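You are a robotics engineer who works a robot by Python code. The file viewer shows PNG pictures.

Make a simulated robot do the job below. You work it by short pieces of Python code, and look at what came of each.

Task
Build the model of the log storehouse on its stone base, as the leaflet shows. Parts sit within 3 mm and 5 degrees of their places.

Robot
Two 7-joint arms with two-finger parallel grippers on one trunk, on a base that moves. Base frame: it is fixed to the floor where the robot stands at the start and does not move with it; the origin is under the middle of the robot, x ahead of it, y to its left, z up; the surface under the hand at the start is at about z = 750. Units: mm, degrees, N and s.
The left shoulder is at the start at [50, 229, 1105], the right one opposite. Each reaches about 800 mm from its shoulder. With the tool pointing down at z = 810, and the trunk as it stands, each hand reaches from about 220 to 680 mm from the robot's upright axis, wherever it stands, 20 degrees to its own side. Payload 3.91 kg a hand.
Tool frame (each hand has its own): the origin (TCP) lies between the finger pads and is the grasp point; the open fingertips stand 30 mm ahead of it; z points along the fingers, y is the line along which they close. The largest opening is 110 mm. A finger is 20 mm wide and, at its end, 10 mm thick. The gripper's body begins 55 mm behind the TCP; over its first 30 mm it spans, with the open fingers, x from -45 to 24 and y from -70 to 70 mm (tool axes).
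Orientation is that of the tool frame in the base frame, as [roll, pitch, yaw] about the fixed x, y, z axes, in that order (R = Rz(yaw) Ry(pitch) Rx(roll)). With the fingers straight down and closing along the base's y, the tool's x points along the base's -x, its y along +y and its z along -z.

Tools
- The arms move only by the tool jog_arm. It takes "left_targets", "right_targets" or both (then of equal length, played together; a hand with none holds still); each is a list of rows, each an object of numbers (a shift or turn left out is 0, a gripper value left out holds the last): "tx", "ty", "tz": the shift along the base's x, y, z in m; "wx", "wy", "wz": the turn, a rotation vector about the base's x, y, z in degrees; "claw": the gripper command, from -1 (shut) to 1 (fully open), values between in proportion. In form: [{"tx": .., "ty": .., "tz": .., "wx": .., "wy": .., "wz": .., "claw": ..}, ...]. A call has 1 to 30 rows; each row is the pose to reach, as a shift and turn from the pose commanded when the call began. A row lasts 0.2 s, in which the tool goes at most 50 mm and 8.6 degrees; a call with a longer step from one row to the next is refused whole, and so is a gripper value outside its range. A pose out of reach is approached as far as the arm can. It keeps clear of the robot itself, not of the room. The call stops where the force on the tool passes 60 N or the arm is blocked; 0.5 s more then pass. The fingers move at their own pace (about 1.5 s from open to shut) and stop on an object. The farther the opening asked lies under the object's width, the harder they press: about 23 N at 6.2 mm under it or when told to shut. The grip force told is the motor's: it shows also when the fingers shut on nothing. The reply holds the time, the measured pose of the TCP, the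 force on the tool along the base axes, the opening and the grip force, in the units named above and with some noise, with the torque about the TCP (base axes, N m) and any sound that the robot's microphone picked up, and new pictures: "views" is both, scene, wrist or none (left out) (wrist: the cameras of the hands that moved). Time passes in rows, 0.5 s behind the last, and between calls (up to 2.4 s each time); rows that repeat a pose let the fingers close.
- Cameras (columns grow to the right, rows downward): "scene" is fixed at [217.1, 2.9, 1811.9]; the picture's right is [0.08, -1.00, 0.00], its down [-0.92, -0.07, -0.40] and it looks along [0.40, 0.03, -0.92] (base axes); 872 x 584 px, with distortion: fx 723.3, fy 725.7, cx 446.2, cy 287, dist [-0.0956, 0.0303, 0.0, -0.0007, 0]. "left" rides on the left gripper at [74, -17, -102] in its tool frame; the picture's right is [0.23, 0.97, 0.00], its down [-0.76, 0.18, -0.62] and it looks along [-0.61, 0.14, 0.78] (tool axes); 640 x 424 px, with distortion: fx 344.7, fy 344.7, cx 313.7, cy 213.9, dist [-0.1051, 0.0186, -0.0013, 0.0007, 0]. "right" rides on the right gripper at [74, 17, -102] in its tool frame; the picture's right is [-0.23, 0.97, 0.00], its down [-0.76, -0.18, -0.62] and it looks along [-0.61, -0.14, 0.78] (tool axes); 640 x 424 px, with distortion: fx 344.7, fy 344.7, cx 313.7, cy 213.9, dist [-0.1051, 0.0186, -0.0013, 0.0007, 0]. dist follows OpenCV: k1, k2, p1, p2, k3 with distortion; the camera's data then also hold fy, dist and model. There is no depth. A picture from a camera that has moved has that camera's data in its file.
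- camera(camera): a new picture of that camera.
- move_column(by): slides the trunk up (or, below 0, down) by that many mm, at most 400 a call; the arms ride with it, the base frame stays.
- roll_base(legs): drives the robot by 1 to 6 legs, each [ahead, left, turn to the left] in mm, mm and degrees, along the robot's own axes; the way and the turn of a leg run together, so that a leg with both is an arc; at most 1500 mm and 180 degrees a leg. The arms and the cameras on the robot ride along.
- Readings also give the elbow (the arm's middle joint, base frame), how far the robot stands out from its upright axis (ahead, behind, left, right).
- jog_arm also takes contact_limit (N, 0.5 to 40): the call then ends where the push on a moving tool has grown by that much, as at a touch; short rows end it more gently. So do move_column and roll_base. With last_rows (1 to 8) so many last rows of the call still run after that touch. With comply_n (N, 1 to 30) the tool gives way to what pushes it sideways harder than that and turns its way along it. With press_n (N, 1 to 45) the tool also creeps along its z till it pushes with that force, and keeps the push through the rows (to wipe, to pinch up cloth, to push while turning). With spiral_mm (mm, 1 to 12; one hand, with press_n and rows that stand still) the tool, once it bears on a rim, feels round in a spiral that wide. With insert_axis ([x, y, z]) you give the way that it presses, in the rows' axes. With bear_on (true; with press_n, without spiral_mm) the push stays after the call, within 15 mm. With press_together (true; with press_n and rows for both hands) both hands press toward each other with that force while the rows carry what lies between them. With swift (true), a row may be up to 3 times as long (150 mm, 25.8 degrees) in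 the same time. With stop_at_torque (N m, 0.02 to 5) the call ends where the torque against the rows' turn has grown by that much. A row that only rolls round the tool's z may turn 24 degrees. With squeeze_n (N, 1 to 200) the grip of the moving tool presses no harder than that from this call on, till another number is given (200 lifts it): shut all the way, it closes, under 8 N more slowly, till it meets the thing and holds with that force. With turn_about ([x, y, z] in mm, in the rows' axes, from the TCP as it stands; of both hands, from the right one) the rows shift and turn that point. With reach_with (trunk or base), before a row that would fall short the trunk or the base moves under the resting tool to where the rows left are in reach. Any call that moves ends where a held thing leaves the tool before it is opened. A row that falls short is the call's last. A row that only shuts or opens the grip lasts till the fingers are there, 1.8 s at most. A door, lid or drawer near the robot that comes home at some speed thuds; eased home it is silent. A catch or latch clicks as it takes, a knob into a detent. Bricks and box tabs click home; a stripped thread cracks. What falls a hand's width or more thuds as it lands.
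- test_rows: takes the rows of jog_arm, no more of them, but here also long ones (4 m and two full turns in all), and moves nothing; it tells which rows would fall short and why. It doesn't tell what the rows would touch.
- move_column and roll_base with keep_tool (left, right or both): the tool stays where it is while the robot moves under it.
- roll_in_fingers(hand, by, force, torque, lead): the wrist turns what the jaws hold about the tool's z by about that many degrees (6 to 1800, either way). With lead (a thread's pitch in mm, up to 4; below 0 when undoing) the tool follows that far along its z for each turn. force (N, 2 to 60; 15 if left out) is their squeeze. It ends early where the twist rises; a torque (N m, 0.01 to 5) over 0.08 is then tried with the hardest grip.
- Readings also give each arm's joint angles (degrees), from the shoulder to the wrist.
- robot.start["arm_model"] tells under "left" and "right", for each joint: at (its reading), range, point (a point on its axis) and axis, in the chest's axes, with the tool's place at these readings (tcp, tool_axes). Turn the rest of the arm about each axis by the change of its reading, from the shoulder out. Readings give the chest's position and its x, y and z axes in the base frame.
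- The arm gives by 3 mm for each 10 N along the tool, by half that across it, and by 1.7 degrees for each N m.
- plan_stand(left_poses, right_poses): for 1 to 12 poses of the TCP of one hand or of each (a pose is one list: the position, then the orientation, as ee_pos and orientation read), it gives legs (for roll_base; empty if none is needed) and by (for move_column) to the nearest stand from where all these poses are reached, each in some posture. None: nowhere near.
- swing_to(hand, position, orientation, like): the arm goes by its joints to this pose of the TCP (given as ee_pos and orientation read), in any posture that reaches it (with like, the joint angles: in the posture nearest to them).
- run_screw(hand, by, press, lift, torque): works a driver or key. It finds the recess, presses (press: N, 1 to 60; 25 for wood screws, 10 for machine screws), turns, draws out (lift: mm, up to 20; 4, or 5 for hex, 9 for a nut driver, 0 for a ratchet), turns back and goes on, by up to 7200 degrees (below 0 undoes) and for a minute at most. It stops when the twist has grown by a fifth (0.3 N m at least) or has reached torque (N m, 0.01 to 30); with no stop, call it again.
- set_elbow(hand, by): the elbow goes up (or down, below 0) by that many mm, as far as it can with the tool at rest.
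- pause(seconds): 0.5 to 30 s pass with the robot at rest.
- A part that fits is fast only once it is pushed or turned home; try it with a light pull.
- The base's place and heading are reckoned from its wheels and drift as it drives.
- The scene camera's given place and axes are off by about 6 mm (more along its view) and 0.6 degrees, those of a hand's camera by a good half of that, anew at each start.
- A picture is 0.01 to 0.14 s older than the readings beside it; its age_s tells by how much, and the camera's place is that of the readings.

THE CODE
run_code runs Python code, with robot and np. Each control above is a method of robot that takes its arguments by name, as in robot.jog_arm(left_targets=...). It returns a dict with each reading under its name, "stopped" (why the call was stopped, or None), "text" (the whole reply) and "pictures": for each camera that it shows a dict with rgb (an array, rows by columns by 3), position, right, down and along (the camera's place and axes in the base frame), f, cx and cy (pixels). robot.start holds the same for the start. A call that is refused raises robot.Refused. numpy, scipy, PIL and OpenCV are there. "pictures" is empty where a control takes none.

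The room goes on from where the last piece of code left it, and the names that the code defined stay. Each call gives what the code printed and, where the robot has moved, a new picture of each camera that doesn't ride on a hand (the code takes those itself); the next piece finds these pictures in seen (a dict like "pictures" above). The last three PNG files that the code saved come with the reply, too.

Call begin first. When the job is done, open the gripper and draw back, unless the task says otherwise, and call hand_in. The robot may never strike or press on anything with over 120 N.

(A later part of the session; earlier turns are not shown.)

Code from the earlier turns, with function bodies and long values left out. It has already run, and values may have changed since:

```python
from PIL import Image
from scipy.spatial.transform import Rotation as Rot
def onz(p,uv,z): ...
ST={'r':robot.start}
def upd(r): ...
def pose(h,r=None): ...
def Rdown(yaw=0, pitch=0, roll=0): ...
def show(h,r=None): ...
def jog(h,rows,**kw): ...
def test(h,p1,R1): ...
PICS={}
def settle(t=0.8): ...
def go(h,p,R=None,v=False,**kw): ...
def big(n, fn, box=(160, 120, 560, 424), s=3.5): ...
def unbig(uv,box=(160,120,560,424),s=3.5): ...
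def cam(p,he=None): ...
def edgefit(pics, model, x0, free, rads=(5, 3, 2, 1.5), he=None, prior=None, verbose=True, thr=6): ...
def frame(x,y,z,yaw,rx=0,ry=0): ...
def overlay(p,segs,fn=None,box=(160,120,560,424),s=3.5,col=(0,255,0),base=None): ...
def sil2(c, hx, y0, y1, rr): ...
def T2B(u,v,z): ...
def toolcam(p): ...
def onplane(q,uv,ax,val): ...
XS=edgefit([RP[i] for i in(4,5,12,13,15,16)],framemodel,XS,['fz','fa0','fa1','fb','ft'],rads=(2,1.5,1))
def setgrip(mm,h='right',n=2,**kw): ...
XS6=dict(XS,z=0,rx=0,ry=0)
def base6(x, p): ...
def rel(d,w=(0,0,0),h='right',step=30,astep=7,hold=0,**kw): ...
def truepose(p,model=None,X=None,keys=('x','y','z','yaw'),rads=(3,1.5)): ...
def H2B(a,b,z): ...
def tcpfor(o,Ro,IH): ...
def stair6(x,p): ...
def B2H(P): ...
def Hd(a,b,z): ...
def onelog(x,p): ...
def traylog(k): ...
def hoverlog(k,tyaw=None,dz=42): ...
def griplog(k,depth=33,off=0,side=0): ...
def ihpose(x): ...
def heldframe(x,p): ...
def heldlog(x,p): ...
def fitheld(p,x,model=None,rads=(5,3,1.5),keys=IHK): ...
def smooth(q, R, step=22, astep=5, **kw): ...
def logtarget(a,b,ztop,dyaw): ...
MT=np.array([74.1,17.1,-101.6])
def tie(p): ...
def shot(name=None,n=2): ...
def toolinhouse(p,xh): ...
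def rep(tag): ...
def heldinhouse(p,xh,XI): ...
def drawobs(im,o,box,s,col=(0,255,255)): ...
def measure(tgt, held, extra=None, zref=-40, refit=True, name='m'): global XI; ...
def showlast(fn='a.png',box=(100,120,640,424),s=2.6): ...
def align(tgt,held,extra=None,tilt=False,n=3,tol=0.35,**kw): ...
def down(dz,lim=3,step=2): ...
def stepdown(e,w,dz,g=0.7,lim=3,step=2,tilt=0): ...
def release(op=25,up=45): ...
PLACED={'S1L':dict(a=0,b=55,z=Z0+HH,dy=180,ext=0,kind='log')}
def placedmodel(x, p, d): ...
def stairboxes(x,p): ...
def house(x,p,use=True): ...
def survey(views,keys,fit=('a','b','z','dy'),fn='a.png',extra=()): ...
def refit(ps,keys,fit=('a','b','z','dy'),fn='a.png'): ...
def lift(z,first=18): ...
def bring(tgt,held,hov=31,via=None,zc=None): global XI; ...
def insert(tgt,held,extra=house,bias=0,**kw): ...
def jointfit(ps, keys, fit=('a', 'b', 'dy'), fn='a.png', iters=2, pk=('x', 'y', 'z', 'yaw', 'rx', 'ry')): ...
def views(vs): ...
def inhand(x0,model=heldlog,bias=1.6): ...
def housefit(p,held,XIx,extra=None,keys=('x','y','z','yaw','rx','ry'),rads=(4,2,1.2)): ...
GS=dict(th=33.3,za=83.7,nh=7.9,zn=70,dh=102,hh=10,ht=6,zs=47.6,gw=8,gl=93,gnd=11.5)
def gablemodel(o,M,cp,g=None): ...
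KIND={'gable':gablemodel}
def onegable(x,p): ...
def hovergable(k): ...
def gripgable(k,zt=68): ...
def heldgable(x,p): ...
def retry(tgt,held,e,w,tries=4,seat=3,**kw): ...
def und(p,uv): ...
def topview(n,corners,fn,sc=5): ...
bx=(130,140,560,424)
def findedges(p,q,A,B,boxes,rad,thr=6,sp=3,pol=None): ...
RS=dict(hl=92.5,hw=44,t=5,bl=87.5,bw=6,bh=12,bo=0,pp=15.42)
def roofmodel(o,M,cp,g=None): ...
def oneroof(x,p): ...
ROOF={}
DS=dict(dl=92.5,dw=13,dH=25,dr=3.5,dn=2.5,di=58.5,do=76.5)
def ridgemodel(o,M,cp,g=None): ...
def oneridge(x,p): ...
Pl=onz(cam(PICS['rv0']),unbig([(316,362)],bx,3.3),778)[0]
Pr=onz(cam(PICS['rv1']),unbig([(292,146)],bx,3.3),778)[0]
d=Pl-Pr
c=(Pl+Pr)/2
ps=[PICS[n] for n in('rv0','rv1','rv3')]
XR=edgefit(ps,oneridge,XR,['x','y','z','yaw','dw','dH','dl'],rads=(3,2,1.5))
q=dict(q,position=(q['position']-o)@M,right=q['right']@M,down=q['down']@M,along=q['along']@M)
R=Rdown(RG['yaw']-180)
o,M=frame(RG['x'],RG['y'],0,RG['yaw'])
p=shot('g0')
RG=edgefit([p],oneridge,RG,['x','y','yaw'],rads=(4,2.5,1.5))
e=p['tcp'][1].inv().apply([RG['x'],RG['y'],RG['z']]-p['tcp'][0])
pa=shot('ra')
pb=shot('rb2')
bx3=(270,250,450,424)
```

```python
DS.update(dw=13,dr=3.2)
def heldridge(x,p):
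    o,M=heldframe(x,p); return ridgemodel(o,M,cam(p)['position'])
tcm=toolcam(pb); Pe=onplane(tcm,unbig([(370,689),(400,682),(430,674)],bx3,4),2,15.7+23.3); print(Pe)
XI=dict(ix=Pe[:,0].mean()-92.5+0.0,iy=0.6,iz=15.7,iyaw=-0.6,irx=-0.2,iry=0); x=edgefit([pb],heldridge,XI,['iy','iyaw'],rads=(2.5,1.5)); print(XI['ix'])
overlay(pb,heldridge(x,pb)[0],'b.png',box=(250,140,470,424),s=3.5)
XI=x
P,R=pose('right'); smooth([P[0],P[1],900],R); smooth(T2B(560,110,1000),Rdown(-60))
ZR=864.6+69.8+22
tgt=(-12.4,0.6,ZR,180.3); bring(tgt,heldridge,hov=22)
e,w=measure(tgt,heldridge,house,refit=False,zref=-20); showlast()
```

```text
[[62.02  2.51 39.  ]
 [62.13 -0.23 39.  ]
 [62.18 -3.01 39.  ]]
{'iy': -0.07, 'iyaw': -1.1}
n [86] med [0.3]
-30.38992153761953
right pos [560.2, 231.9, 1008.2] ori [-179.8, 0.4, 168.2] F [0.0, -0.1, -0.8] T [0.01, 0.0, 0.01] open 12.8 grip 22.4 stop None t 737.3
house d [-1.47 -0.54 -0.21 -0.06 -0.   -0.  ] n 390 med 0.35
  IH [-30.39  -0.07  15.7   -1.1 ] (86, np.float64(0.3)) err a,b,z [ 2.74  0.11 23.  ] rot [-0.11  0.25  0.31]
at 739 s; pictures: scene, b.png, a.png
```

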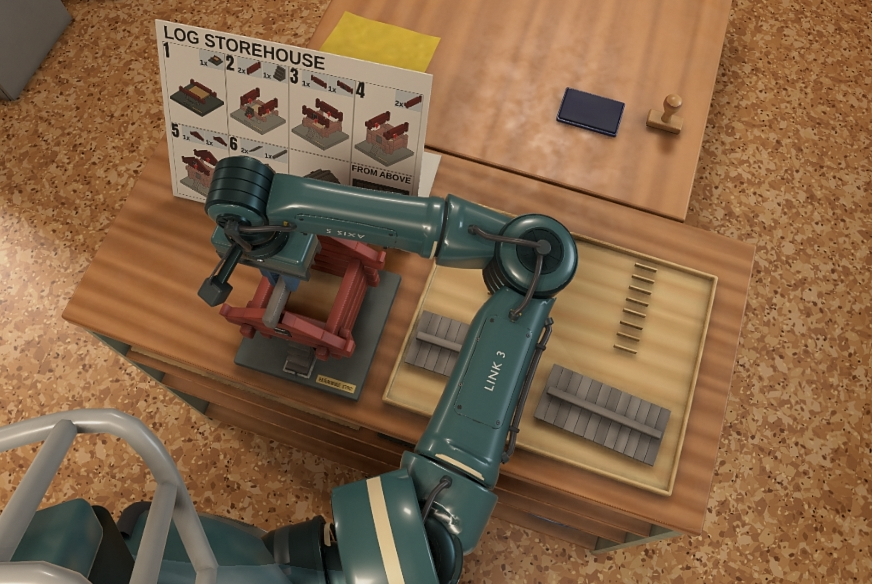

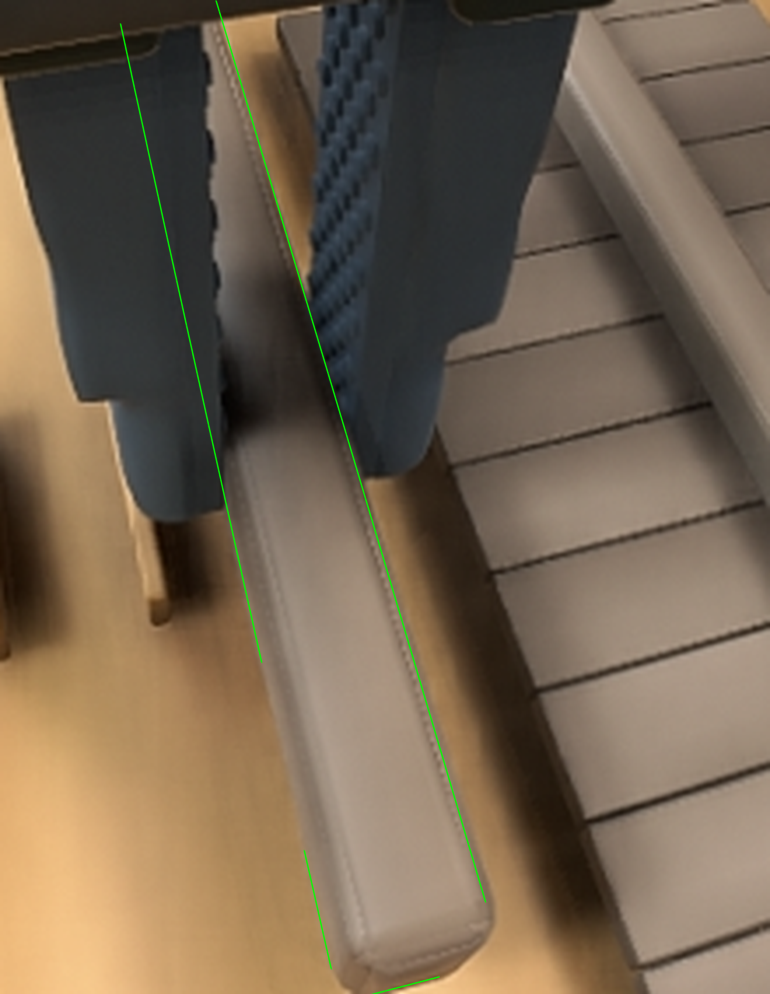

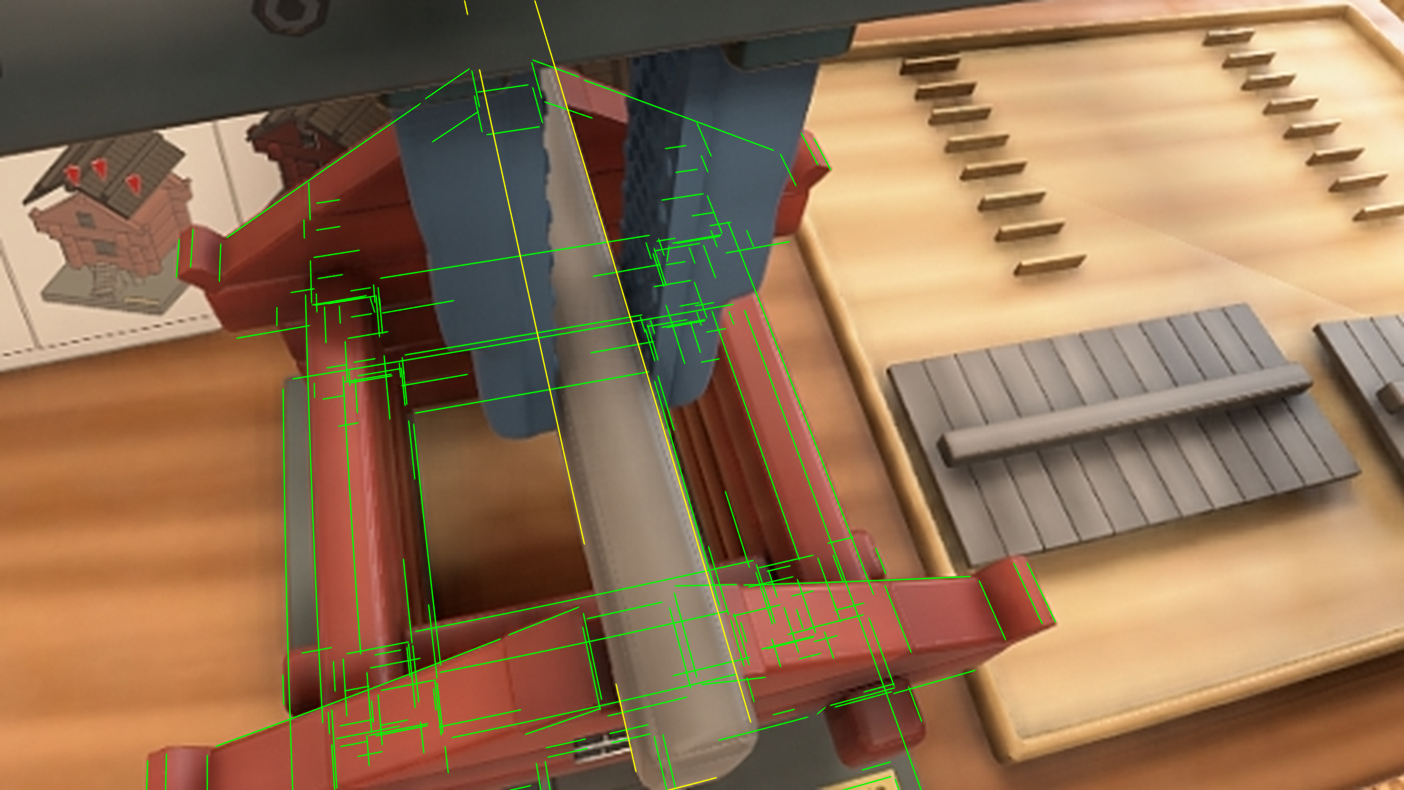

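```python
p=PICS['m']
for d in (dict(iy=0.3,iyaw=-0.6),dict(iy=-0.07,iyaw=-1.1)):
    x=edgefit([p],heldridge,dict(XI,**d),['iy','iyaw'],rads=(2,1.5)); o_=edgefit.obs[0]; print({int(k):(int((o_[0]==k).sum()),round(float(np.median(edgefit.rs[0][o_[0]==k])),2)) for k in np.unique(o_[0])})
x=edgefit([p],heldridge,x,['iy','iyaw','iz'],rads=(1.5,1.5))
bx4=(280,140,420,424); im=overlay(p,[],box=bx4,s=4); im2=drawobs(overlay(p,heldridge(x,p)[0],box=bx4,s=4),edgefit.obs[0],bx4,4); Image.fromarray(np.hstack([im,im2])).save('a.png')
```

```text
{'iy': -0.11, 'iyaw': -0.65}
n [69] med [0.08]
{1: (7, -1.56), 3: (1, 1.14), 6: (9, 0.0), 7: (18, 0.05), 8: (20, -0.0), 9: (13, -0.01), 12: (1, -0.82)}
{'iy': -0.11, 'iyaw': -0.65}
n [70] med [0.09]
{1: (8, -1.58), 3: (1, 1.14), 6: (9, 0.01), 7: (18, 0.05), 8: (20, -0.0), 9: (13, -0.01), 12: (1, -0.82)}
{'iy': 1.09, 'iyaw': -0.66, 'iz': 10.1}
n [81] med [0.07]
at 739 s; pictures: a.png
```

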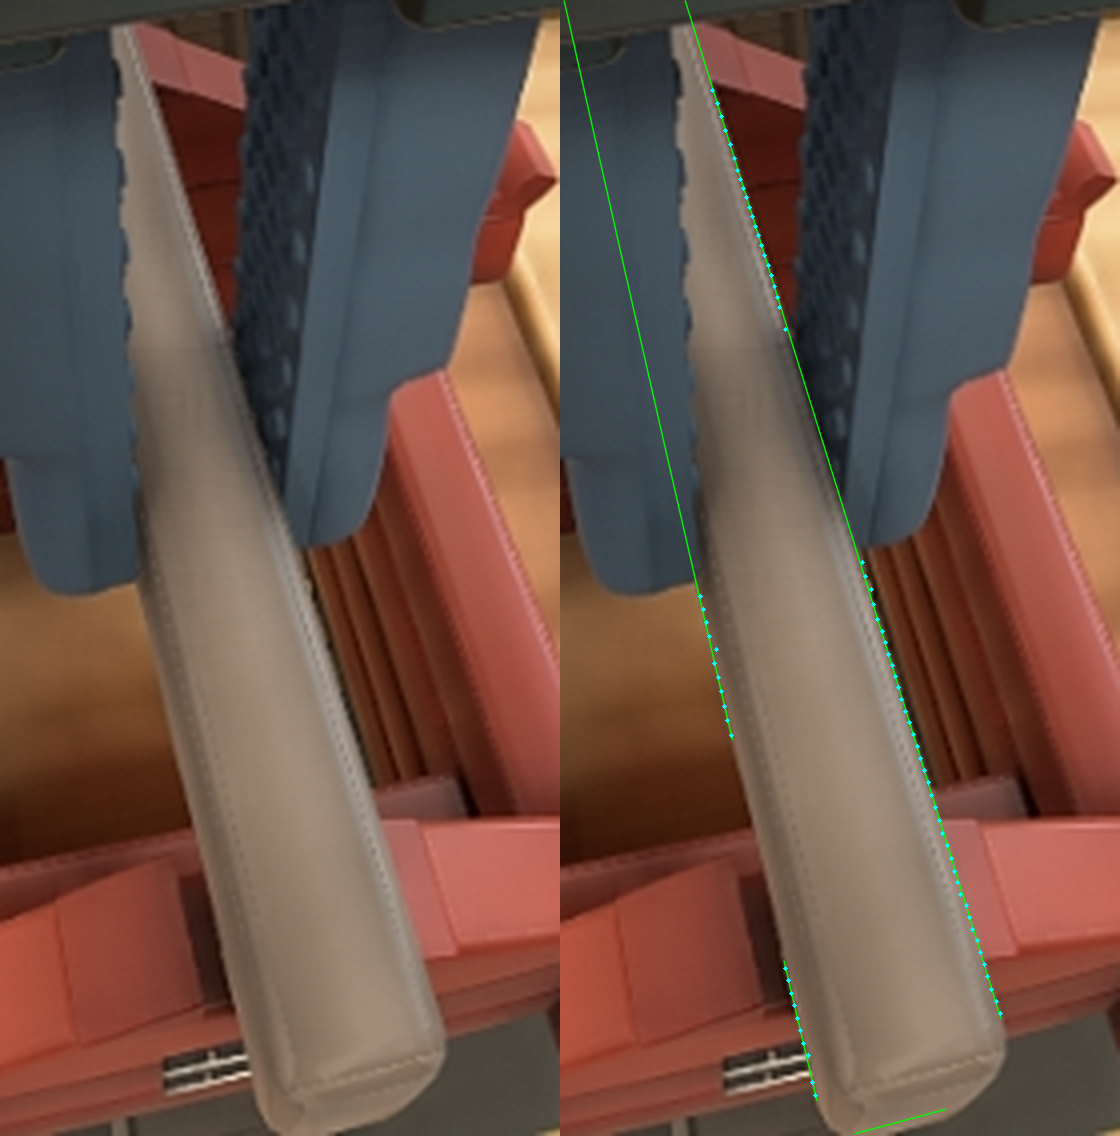

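```python
XI.update(iy=0.35,iyaw=-0.65)
e,w=measure(tgt,heldridge,house,refit=False,zref=-20)
st=stepdown(e,w,max(e[2]-17,1),g=0.9,step=1.5)
e,w=measure(tgt,heldridge,house,refit=False,zref=-20); showlast()
```

```text
house d [-1.47 -0.54 -0.22 -0.06 -0.   -0.  ] n 388 med 0.35
  IH [-30.39   0.35  15.7   -0.65] (81, np.float64(0.07)) err a,b,z [ 2.73  0.52 23.01] rot [-0.11  0.26  0.75]
down 6.0 free z 990.0 F [0.05, 0.04, -0.38] T [0.0, 0.01, -0.01] open 12.8
house d [-0.81 -0.82  0.8   0.03 -0.37 -0.55] n 433 med 0.28
  IH [-30.39   0.35  15.7   -0.65] (388, np.float64(0.35)) err a,b,z [ 0.93 -1.11 16.92] rot [ 0.15  0.85 -0.41]
at 741 s; pictures: scene, a.png
```

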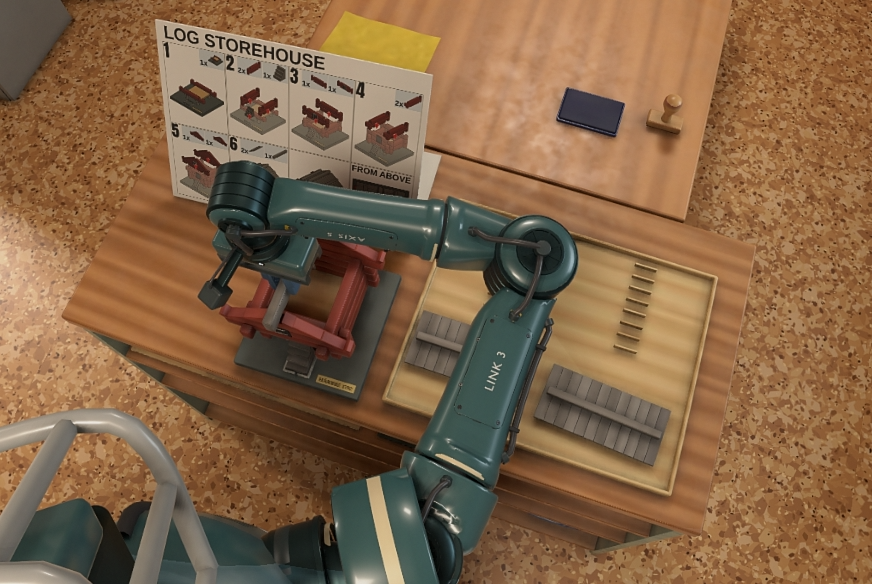

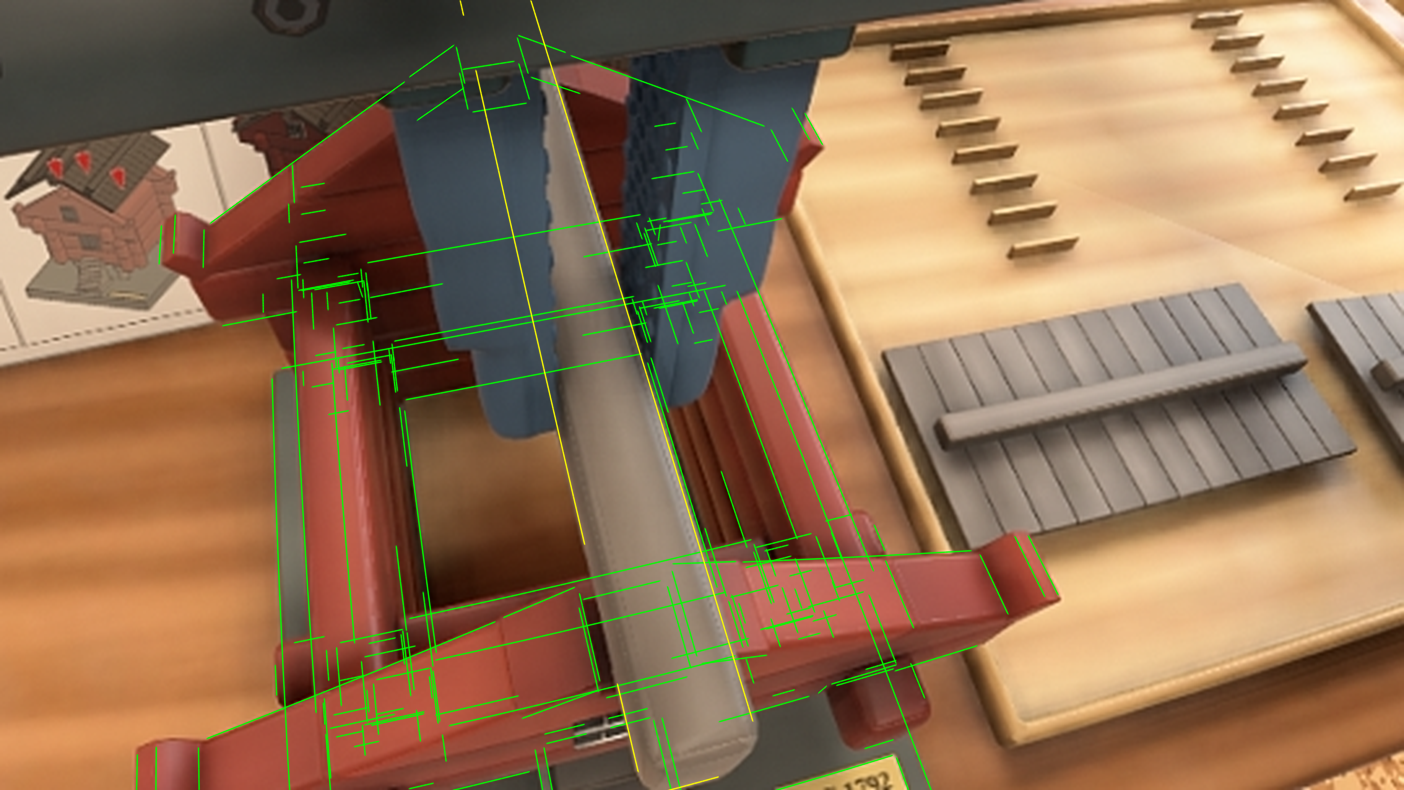

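```python
e2,w2=measure(tgt,heldridge,house,refit=False,zref=-20)
e=(e+e2)/2; w=(w+w2)/2
st=stepdown(e,w,3,g=0.6,step=1.2)
e,w=measure(tgt,heldridge,house,refit=False,zref=-20); showlast()
```

```text
house d [-0.8  -0.83  0.83  0.03 -0.37 -0.56] n 432 med 0.27
  IH [-30.39   0.35  15.7   -0.65] (433, np.float64(0.28)) err a,b,z [ 0.94 -1.1  16.9 ] rot [ 0.14  0.86 -0.41]
down 3 free z 986.2 F [-0.06, -0.02, -0.28] T [-0.02, 0.01, 0.03] open 12.8
house d [-0.61 -0.75  0.2   0.01 -0.38 -0.61] n 414 med 0.28
  IH [-30.39   0.35  15.7   -0.65] (432, np.float64(0.27)) err a,b,z [ 0.61  0.21 13.74] rot [ 0.14  0.88 -0.39]
at 743 s; pictures: scene, a.png
```

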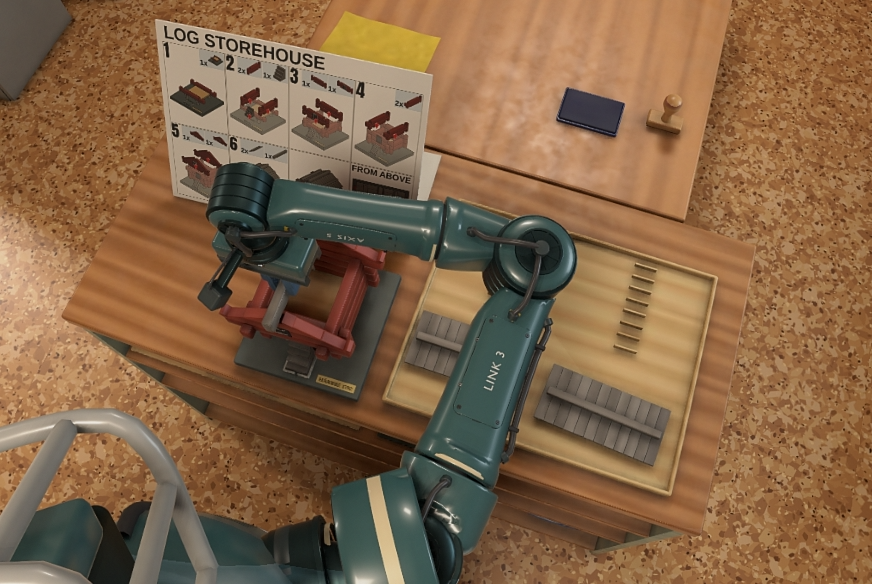

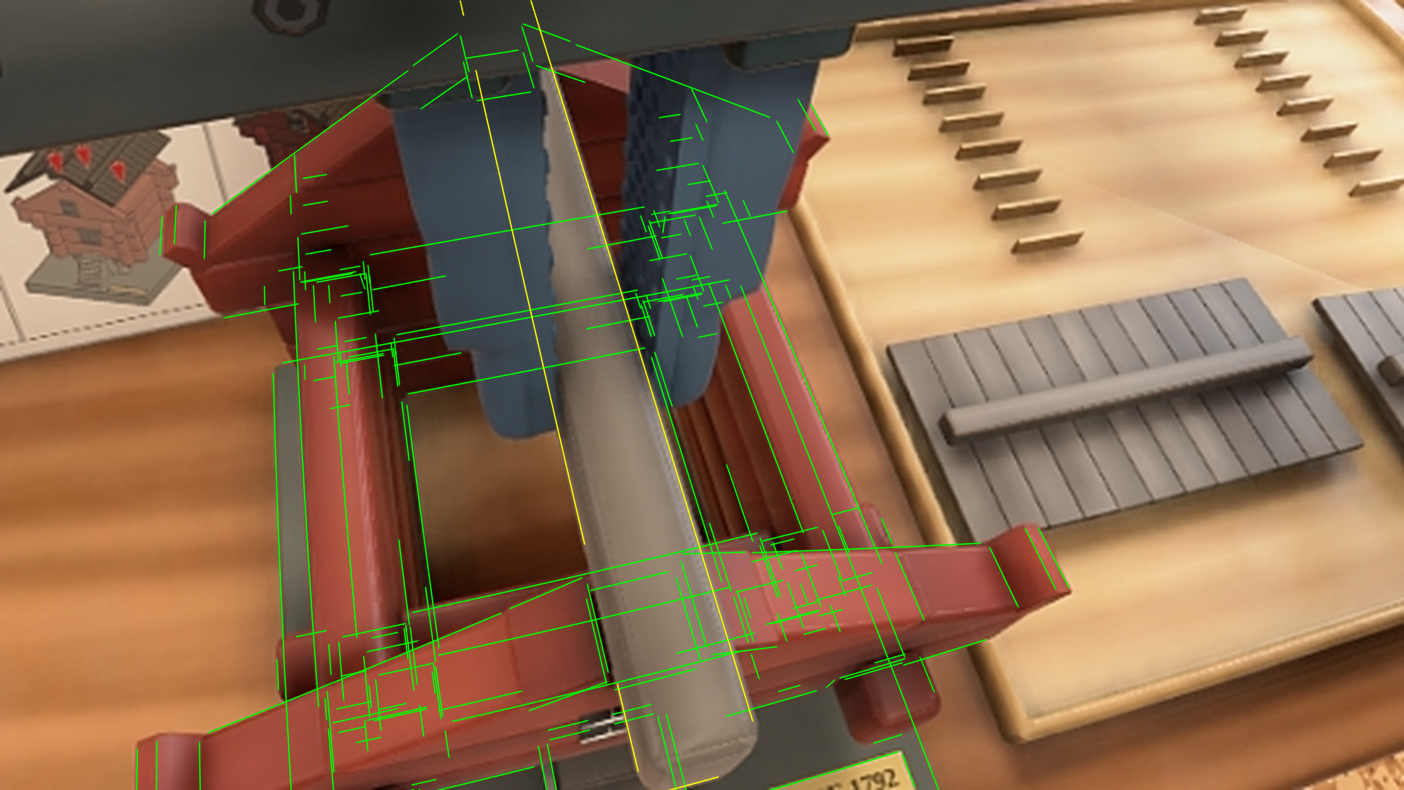

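```python
st=stepdown(e,w,6.5,g=0.6,step=1.2,lim=2.5)
e,w=measure(tgt,heldridge,house,refit=False,zref=-20)
if not st:
    st=stepdown(e,w,e[2]+5,g=0.4,step=1.0,lim=2.5)
    e,w=measure(tgt,heldridge,house,refit=False,zref=-20)
showlast()
```

```text
down 6.5 free z 979.6 F [0.06, 0.09, -0.45] T [0.04, 0.01, -0.02] open 12.8
house d [-0.3  -0.77  0.23  0.14 -0.36 -0.55] n 444 med 0.29
  IH [-30.39   0.35  15.7   -0.65] (414, np.float64(0.28)) err a,b,z [-0.25  0.46  6.85] rot [0.13 0.89 0.06]
down 11.9 STOP stopped in row 10 (right hand): the force on the tool changed by as mu z 972.6 F [0.33, 0.05, 0.96] T [-0.01, -0.12, 0.02] open 12.8
house d [ 0.31  0.05  0.34  0.06 -0.37 -0.64] n 433 med 0.26
  IH [-30.39   0.35  15.7   -0.65] (444, np.float64(0.29)) err a,b,z [ 0.55  0.19 -0.31] rot [0.22 0.65 0.09]
at 749 s; pictures: scene, a.png
```

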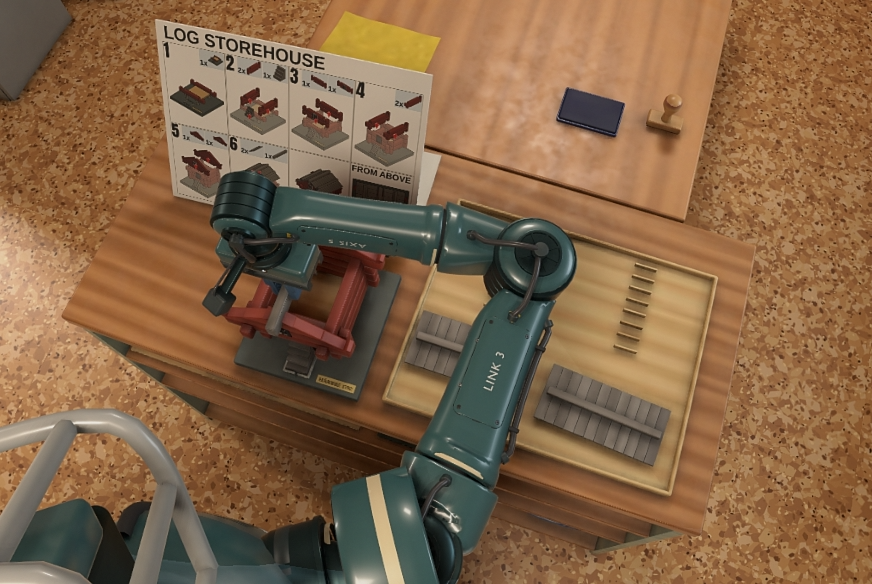

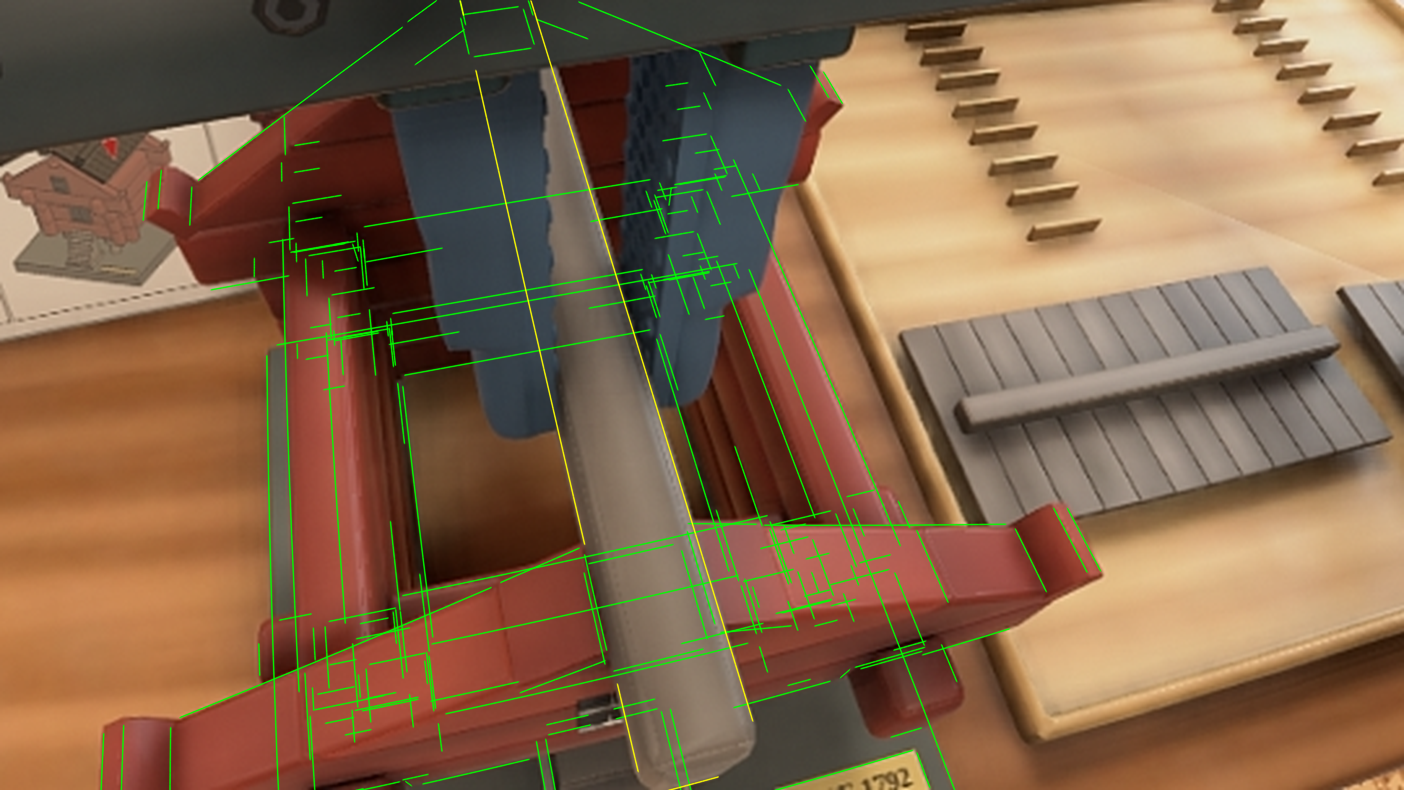

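```python
release(op=22,up=55)
print('ridge' in KIND, KIND.keys())
if 'ridge' not in KIND: KIND['ridge']=lambda o,M,cp: ridgemodel(o,M,cp)
PLACED['RD']=dict(a=-12.2,b=0.6,z=956.4,dy=180.3,rx=0,ry=0,kind='ridge',ok=False)
setgrip(100)
ps=views([(0,0,-40,0,1045),(-90,-0,-12,20,1045),(-90,-20,-12,90,1020)]) if False else views([(0,0,-40,0,1045),(-90,0,-12,40,1045)])
qs=jointfit(ps,['RD'],fit=('a','b','z','dy'))
```

```text
True dict_keys(['gable', 'roof', 'ridge'])
RD {'a': -12.25, 'b': 1.25, 'z': 958.44, 'dy': 179.71}
n [135, 130] med [0.62, 0.3]
view [-0.02 -0.07  0.02 -0.    0.02 -0.04] 0.43
view [-0.67  0.73  0.75 -0.06  0.09  0.09] 0.26
at 760 s; pictures: scene, a.png
```

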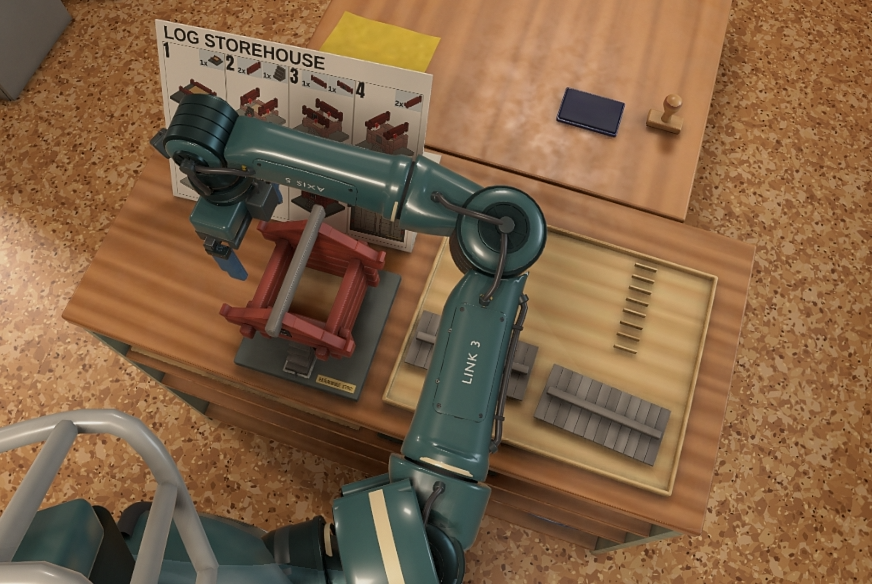

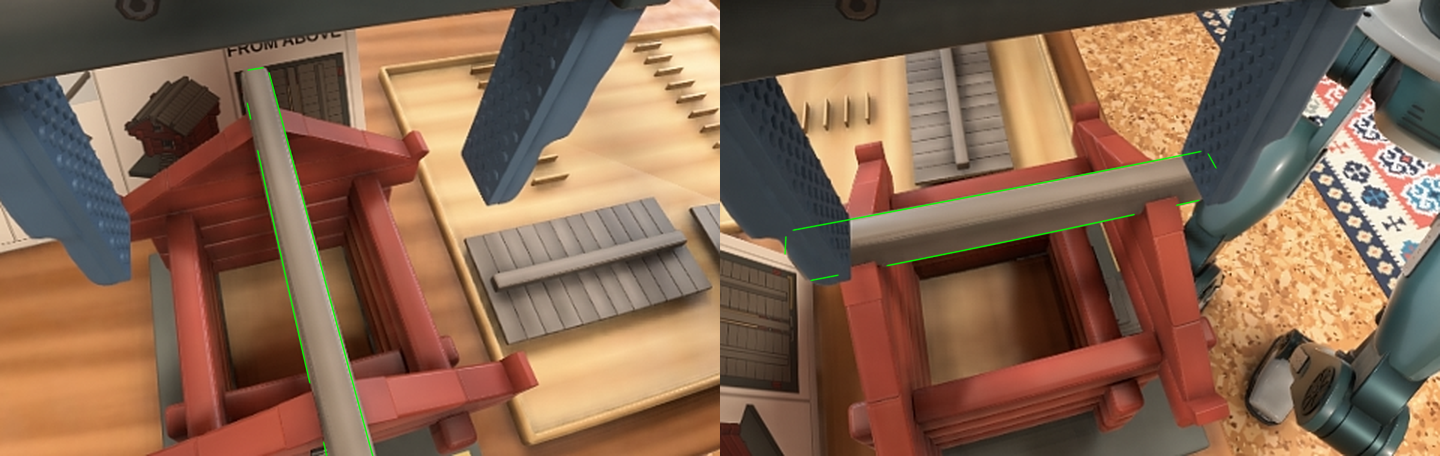

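```python
for nm,(yaw,pitch,a,b,z) in {'front+':(0,25,-150,0,960),'front-':(0,-25,-150,0,960),'left+':(-90,25,-12,130,980),'left-':(-90,-25,-12,130,980)}.items():
    R=Rdown(XS['yaw']+yaw,pitch); print(nm,'tool z',R.apply([0,0,1]).round(2),'cam',B2H(H2B(a,b,z)+R.apply(MT)).round(0),'look',R.apply([-.61,-.14,.78]).round(2))
    test('right',H2B(a,b,z),R)
```

```text
front+ tool z [ 0.41 -0.1  -0.91] cam [-260.   17. 1021.] look [ 0.83 -0.34 -0.45]
front- tool z [-0.41  0.1  -0.91] cam [-174.   17. 1083.] look [ 0.18 -0.19 -0.96]
left+ tool z [-0.1  -0.41 -0.91] cam [   5.  240. 1041.] look [-0.34 -0.83 -0.45]
left- tool z [ 0.1   0.41 -0.91] cam [   5.  154. 1103.] look [-0.19 -0.18 -0.96]
at 760 s; pictures: scene
```

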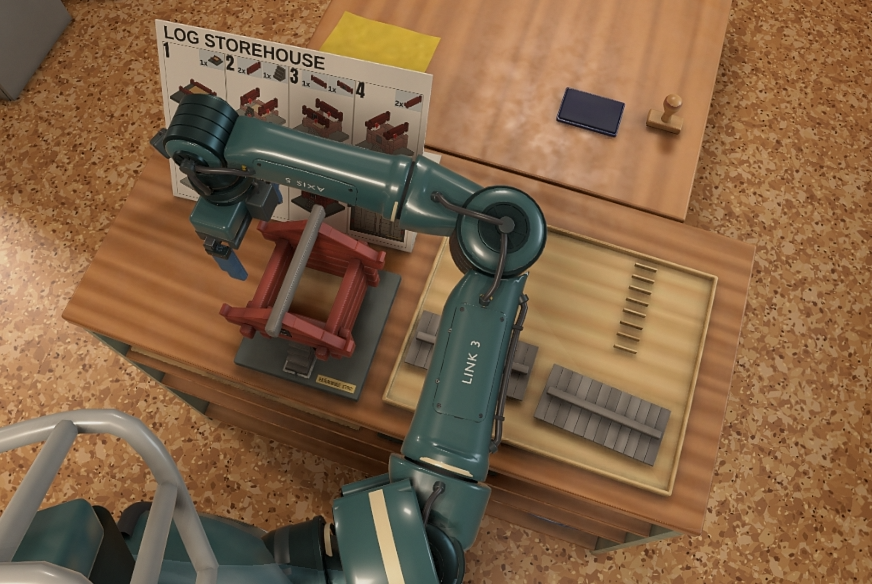

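```python
for nm,(yaw,pitch,a,b,z) in {'front+':(0,25,-150,0,960),'front30':(0,30,-150,0,940),'left+':(-90,25,-12,130,980),'left+15':(-90,15,-12,110,990)}.items():
    R=Rdown(XS['yaw']+yaw,pitch); print(nm,test('right',H2B(a,b,z),R)[:500]);print()
th=GS['th']
for sg in(1,-1):
  for yaw in (0,-180):
    Rt=Rot.from_rotvec(Hd(-sg*th,0,0),degrees=True); R=Rt*Rdown(XS['yaw']+yaw)
    n=Rt.apply([0,0,1]); apex=H2B(-12.5,0.6,948.1); sl=Hd(0,sg*np.cos(np.radians(th)),-np.sin(np.radians(th)))
    q=apex+56*sl+n*(5+31.5)
    print(sg,yaw,B2H(q).round(0),test('right',q,R)[:600]);print()
show('right')
```

```text
front+ every row is in reach

front30 every row is in reach

left+ every row is in reach

left+15 every row is in reach

1 0 [-12.  67. 948.] every row is in reach

1 -180 [-12.  67. 948.] every row is in reach

-1 0 [-13. -66. 948.] every row is in reach

-1 -180 [-13. -66. 948.] every row is in reach

right pos [600.9, 261.9, 1044.3] ori [179.9, 0.0, 76.6] F [-0.5, -0.5, 0.3] T [0.01, -0.01, -0.06] open 99.5 grip 0.1 stop None t 760.4
at 760 s; pictures: scene
```

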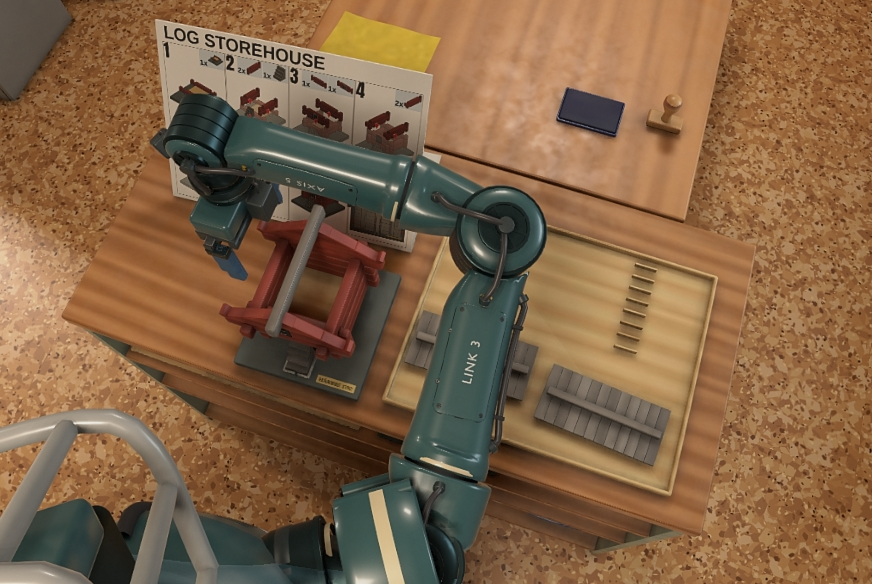

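```python
smooth(H2B(-170,0,1045),Rdown(XS['yaw'],0),step=35,astep=8)
R=Rdown(XS['yaw'],35); print(test('right',H2B(-180,-20,915),R)[:300])
smooth(H2B(-180,-20,915),R,step=20,astep=5); p=shot('fr1'); show('right')
xh=edgefit([p],house,XS6,['x','y','z','yaw','rx','ry'],rads=(5,3,1.5),prior={'z':2,'rx':0.3,'ry':0.3}); print(np.array([xh[k]-XS6[k] for k in ('x','y','z','yaw','rx','ry')]))
overlay(p,house(xh,p)[0],'a.png',box=(0,0,640,424),s=2)
big('fr1','b.png',box=(200,60,440,240),s=5)
```

```text
every row is in reach
right pos [421.8, 242.8, 915.2] ori [179.6, 34.8, 166.4] F [0.3, 0.4, 0.1] T [0.03, -0.03, 0.02] open 99.5 grip 0.0 stop None t 768.0
{'x': 603.37, 'y': 220.01, 'z': -0.02, 'yaw': -12.85, 'rx': -0.08, 'ry': 0.08}
n [294] med [0.43]
[-0.33 -0.94 -0.02  0.57 -0.08  0.08]
at 768 s; pictures: scene, a.png, b.png
```

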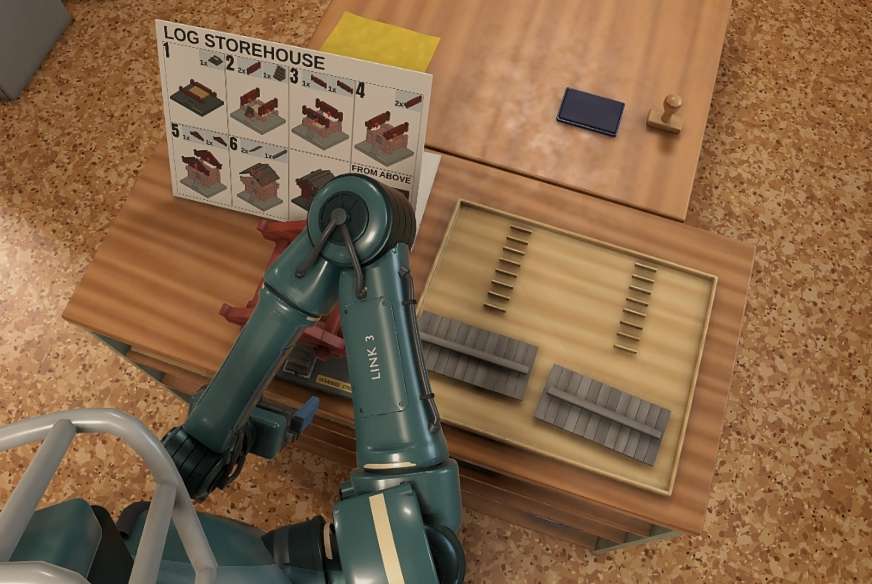

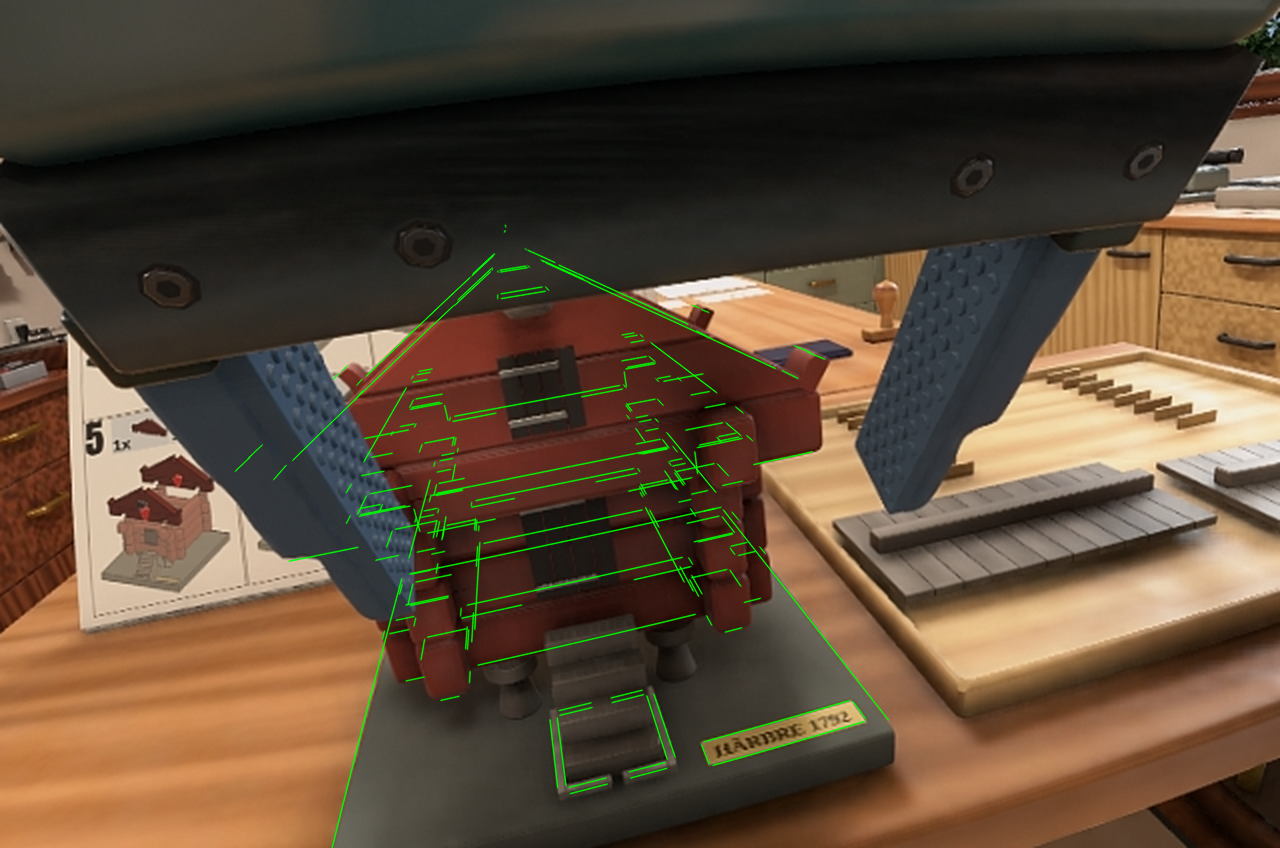

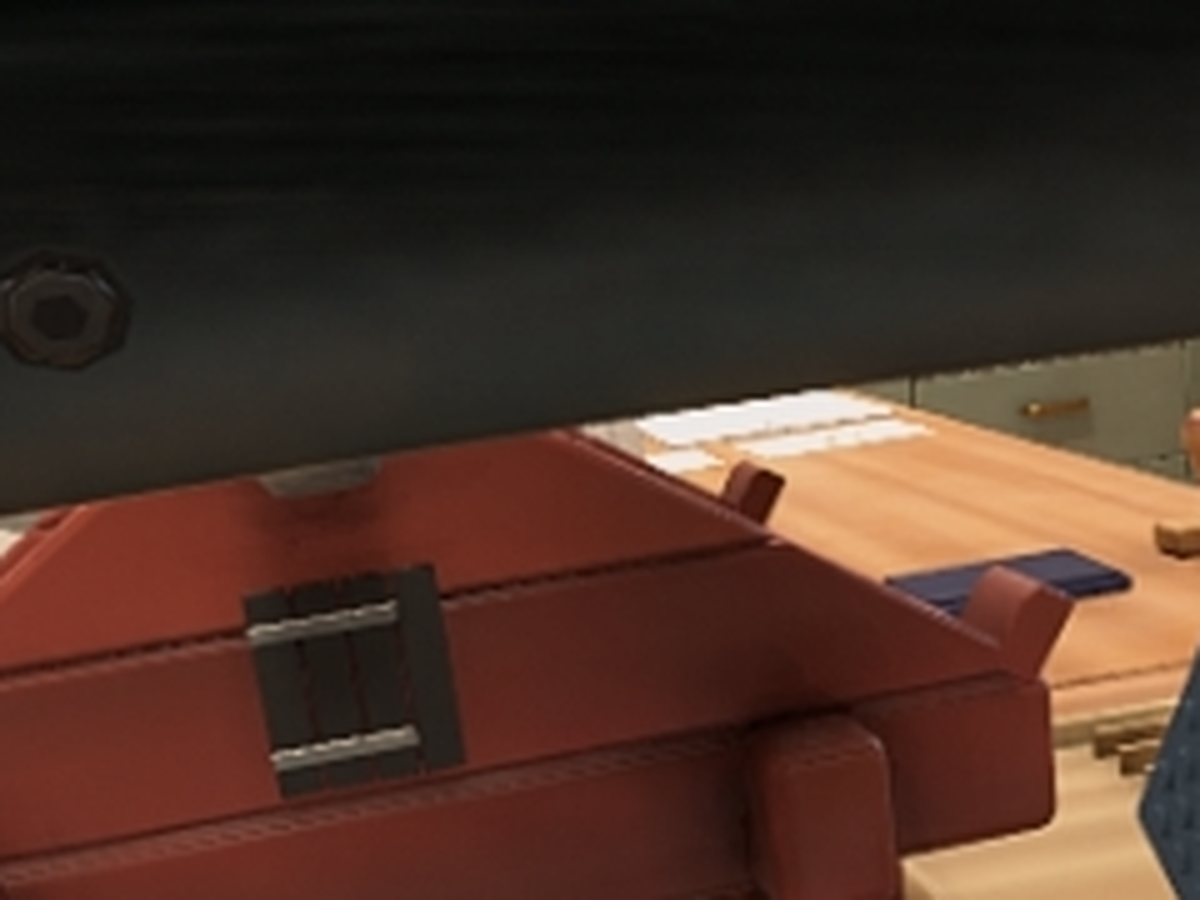

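```python
smooth(H2B(-165,-20,965),R,step=20,astep=5); p=shot('fr2')
PLACED['RD']['ok']=False
xh=edgefit([p],house,XS6,['x','y','z','yaw','rx','ry'],rads=(5,3,1.5),prior={'z':2,'rx':0.3,'ry':0.3}); print(np.array([xh[k]-XS6[k] for k in ('x','y','z','yaw','rx','ry')])); p['xh']=xh
def HP(xh,a,b,z):
    o,M=frame(xh['x'],xh['y'],800+xh['z'],xh['yaw'],xh['rx'],xh['ry']); return o+M@np.array([a,b,z-800])
big('fr2','b.png',box=(190,140,370,280),s=7)
S=house(xh,p)[0]; im=overlay(p,S,box=(190,140,370,280),s=7)
S2=[(HP(xh,-104.8,-6,z),HP(xh,-104.8,7,z)) for z in (930.4,956.4)]+[(HP(xh,-104.8,b,930.4),HP(xh,-104.8,b,956.4)) for b in (-6,7)]
overlay(p,S2,'a.png',box=(190,140,370,280),s=7,col=(255,255,0),base=im)
```

```text
{'x': 603.09, 'y': 221.03, 'z': 0.77, 'yaw': -13.27, 'rx': 0.13, 'ry': 0.06}
n [322] med [0.29]
[-0.61  0.07  0.77  0.14  0.13  0.06]
at 770 s; pictures: scene, b.png, a.png
```

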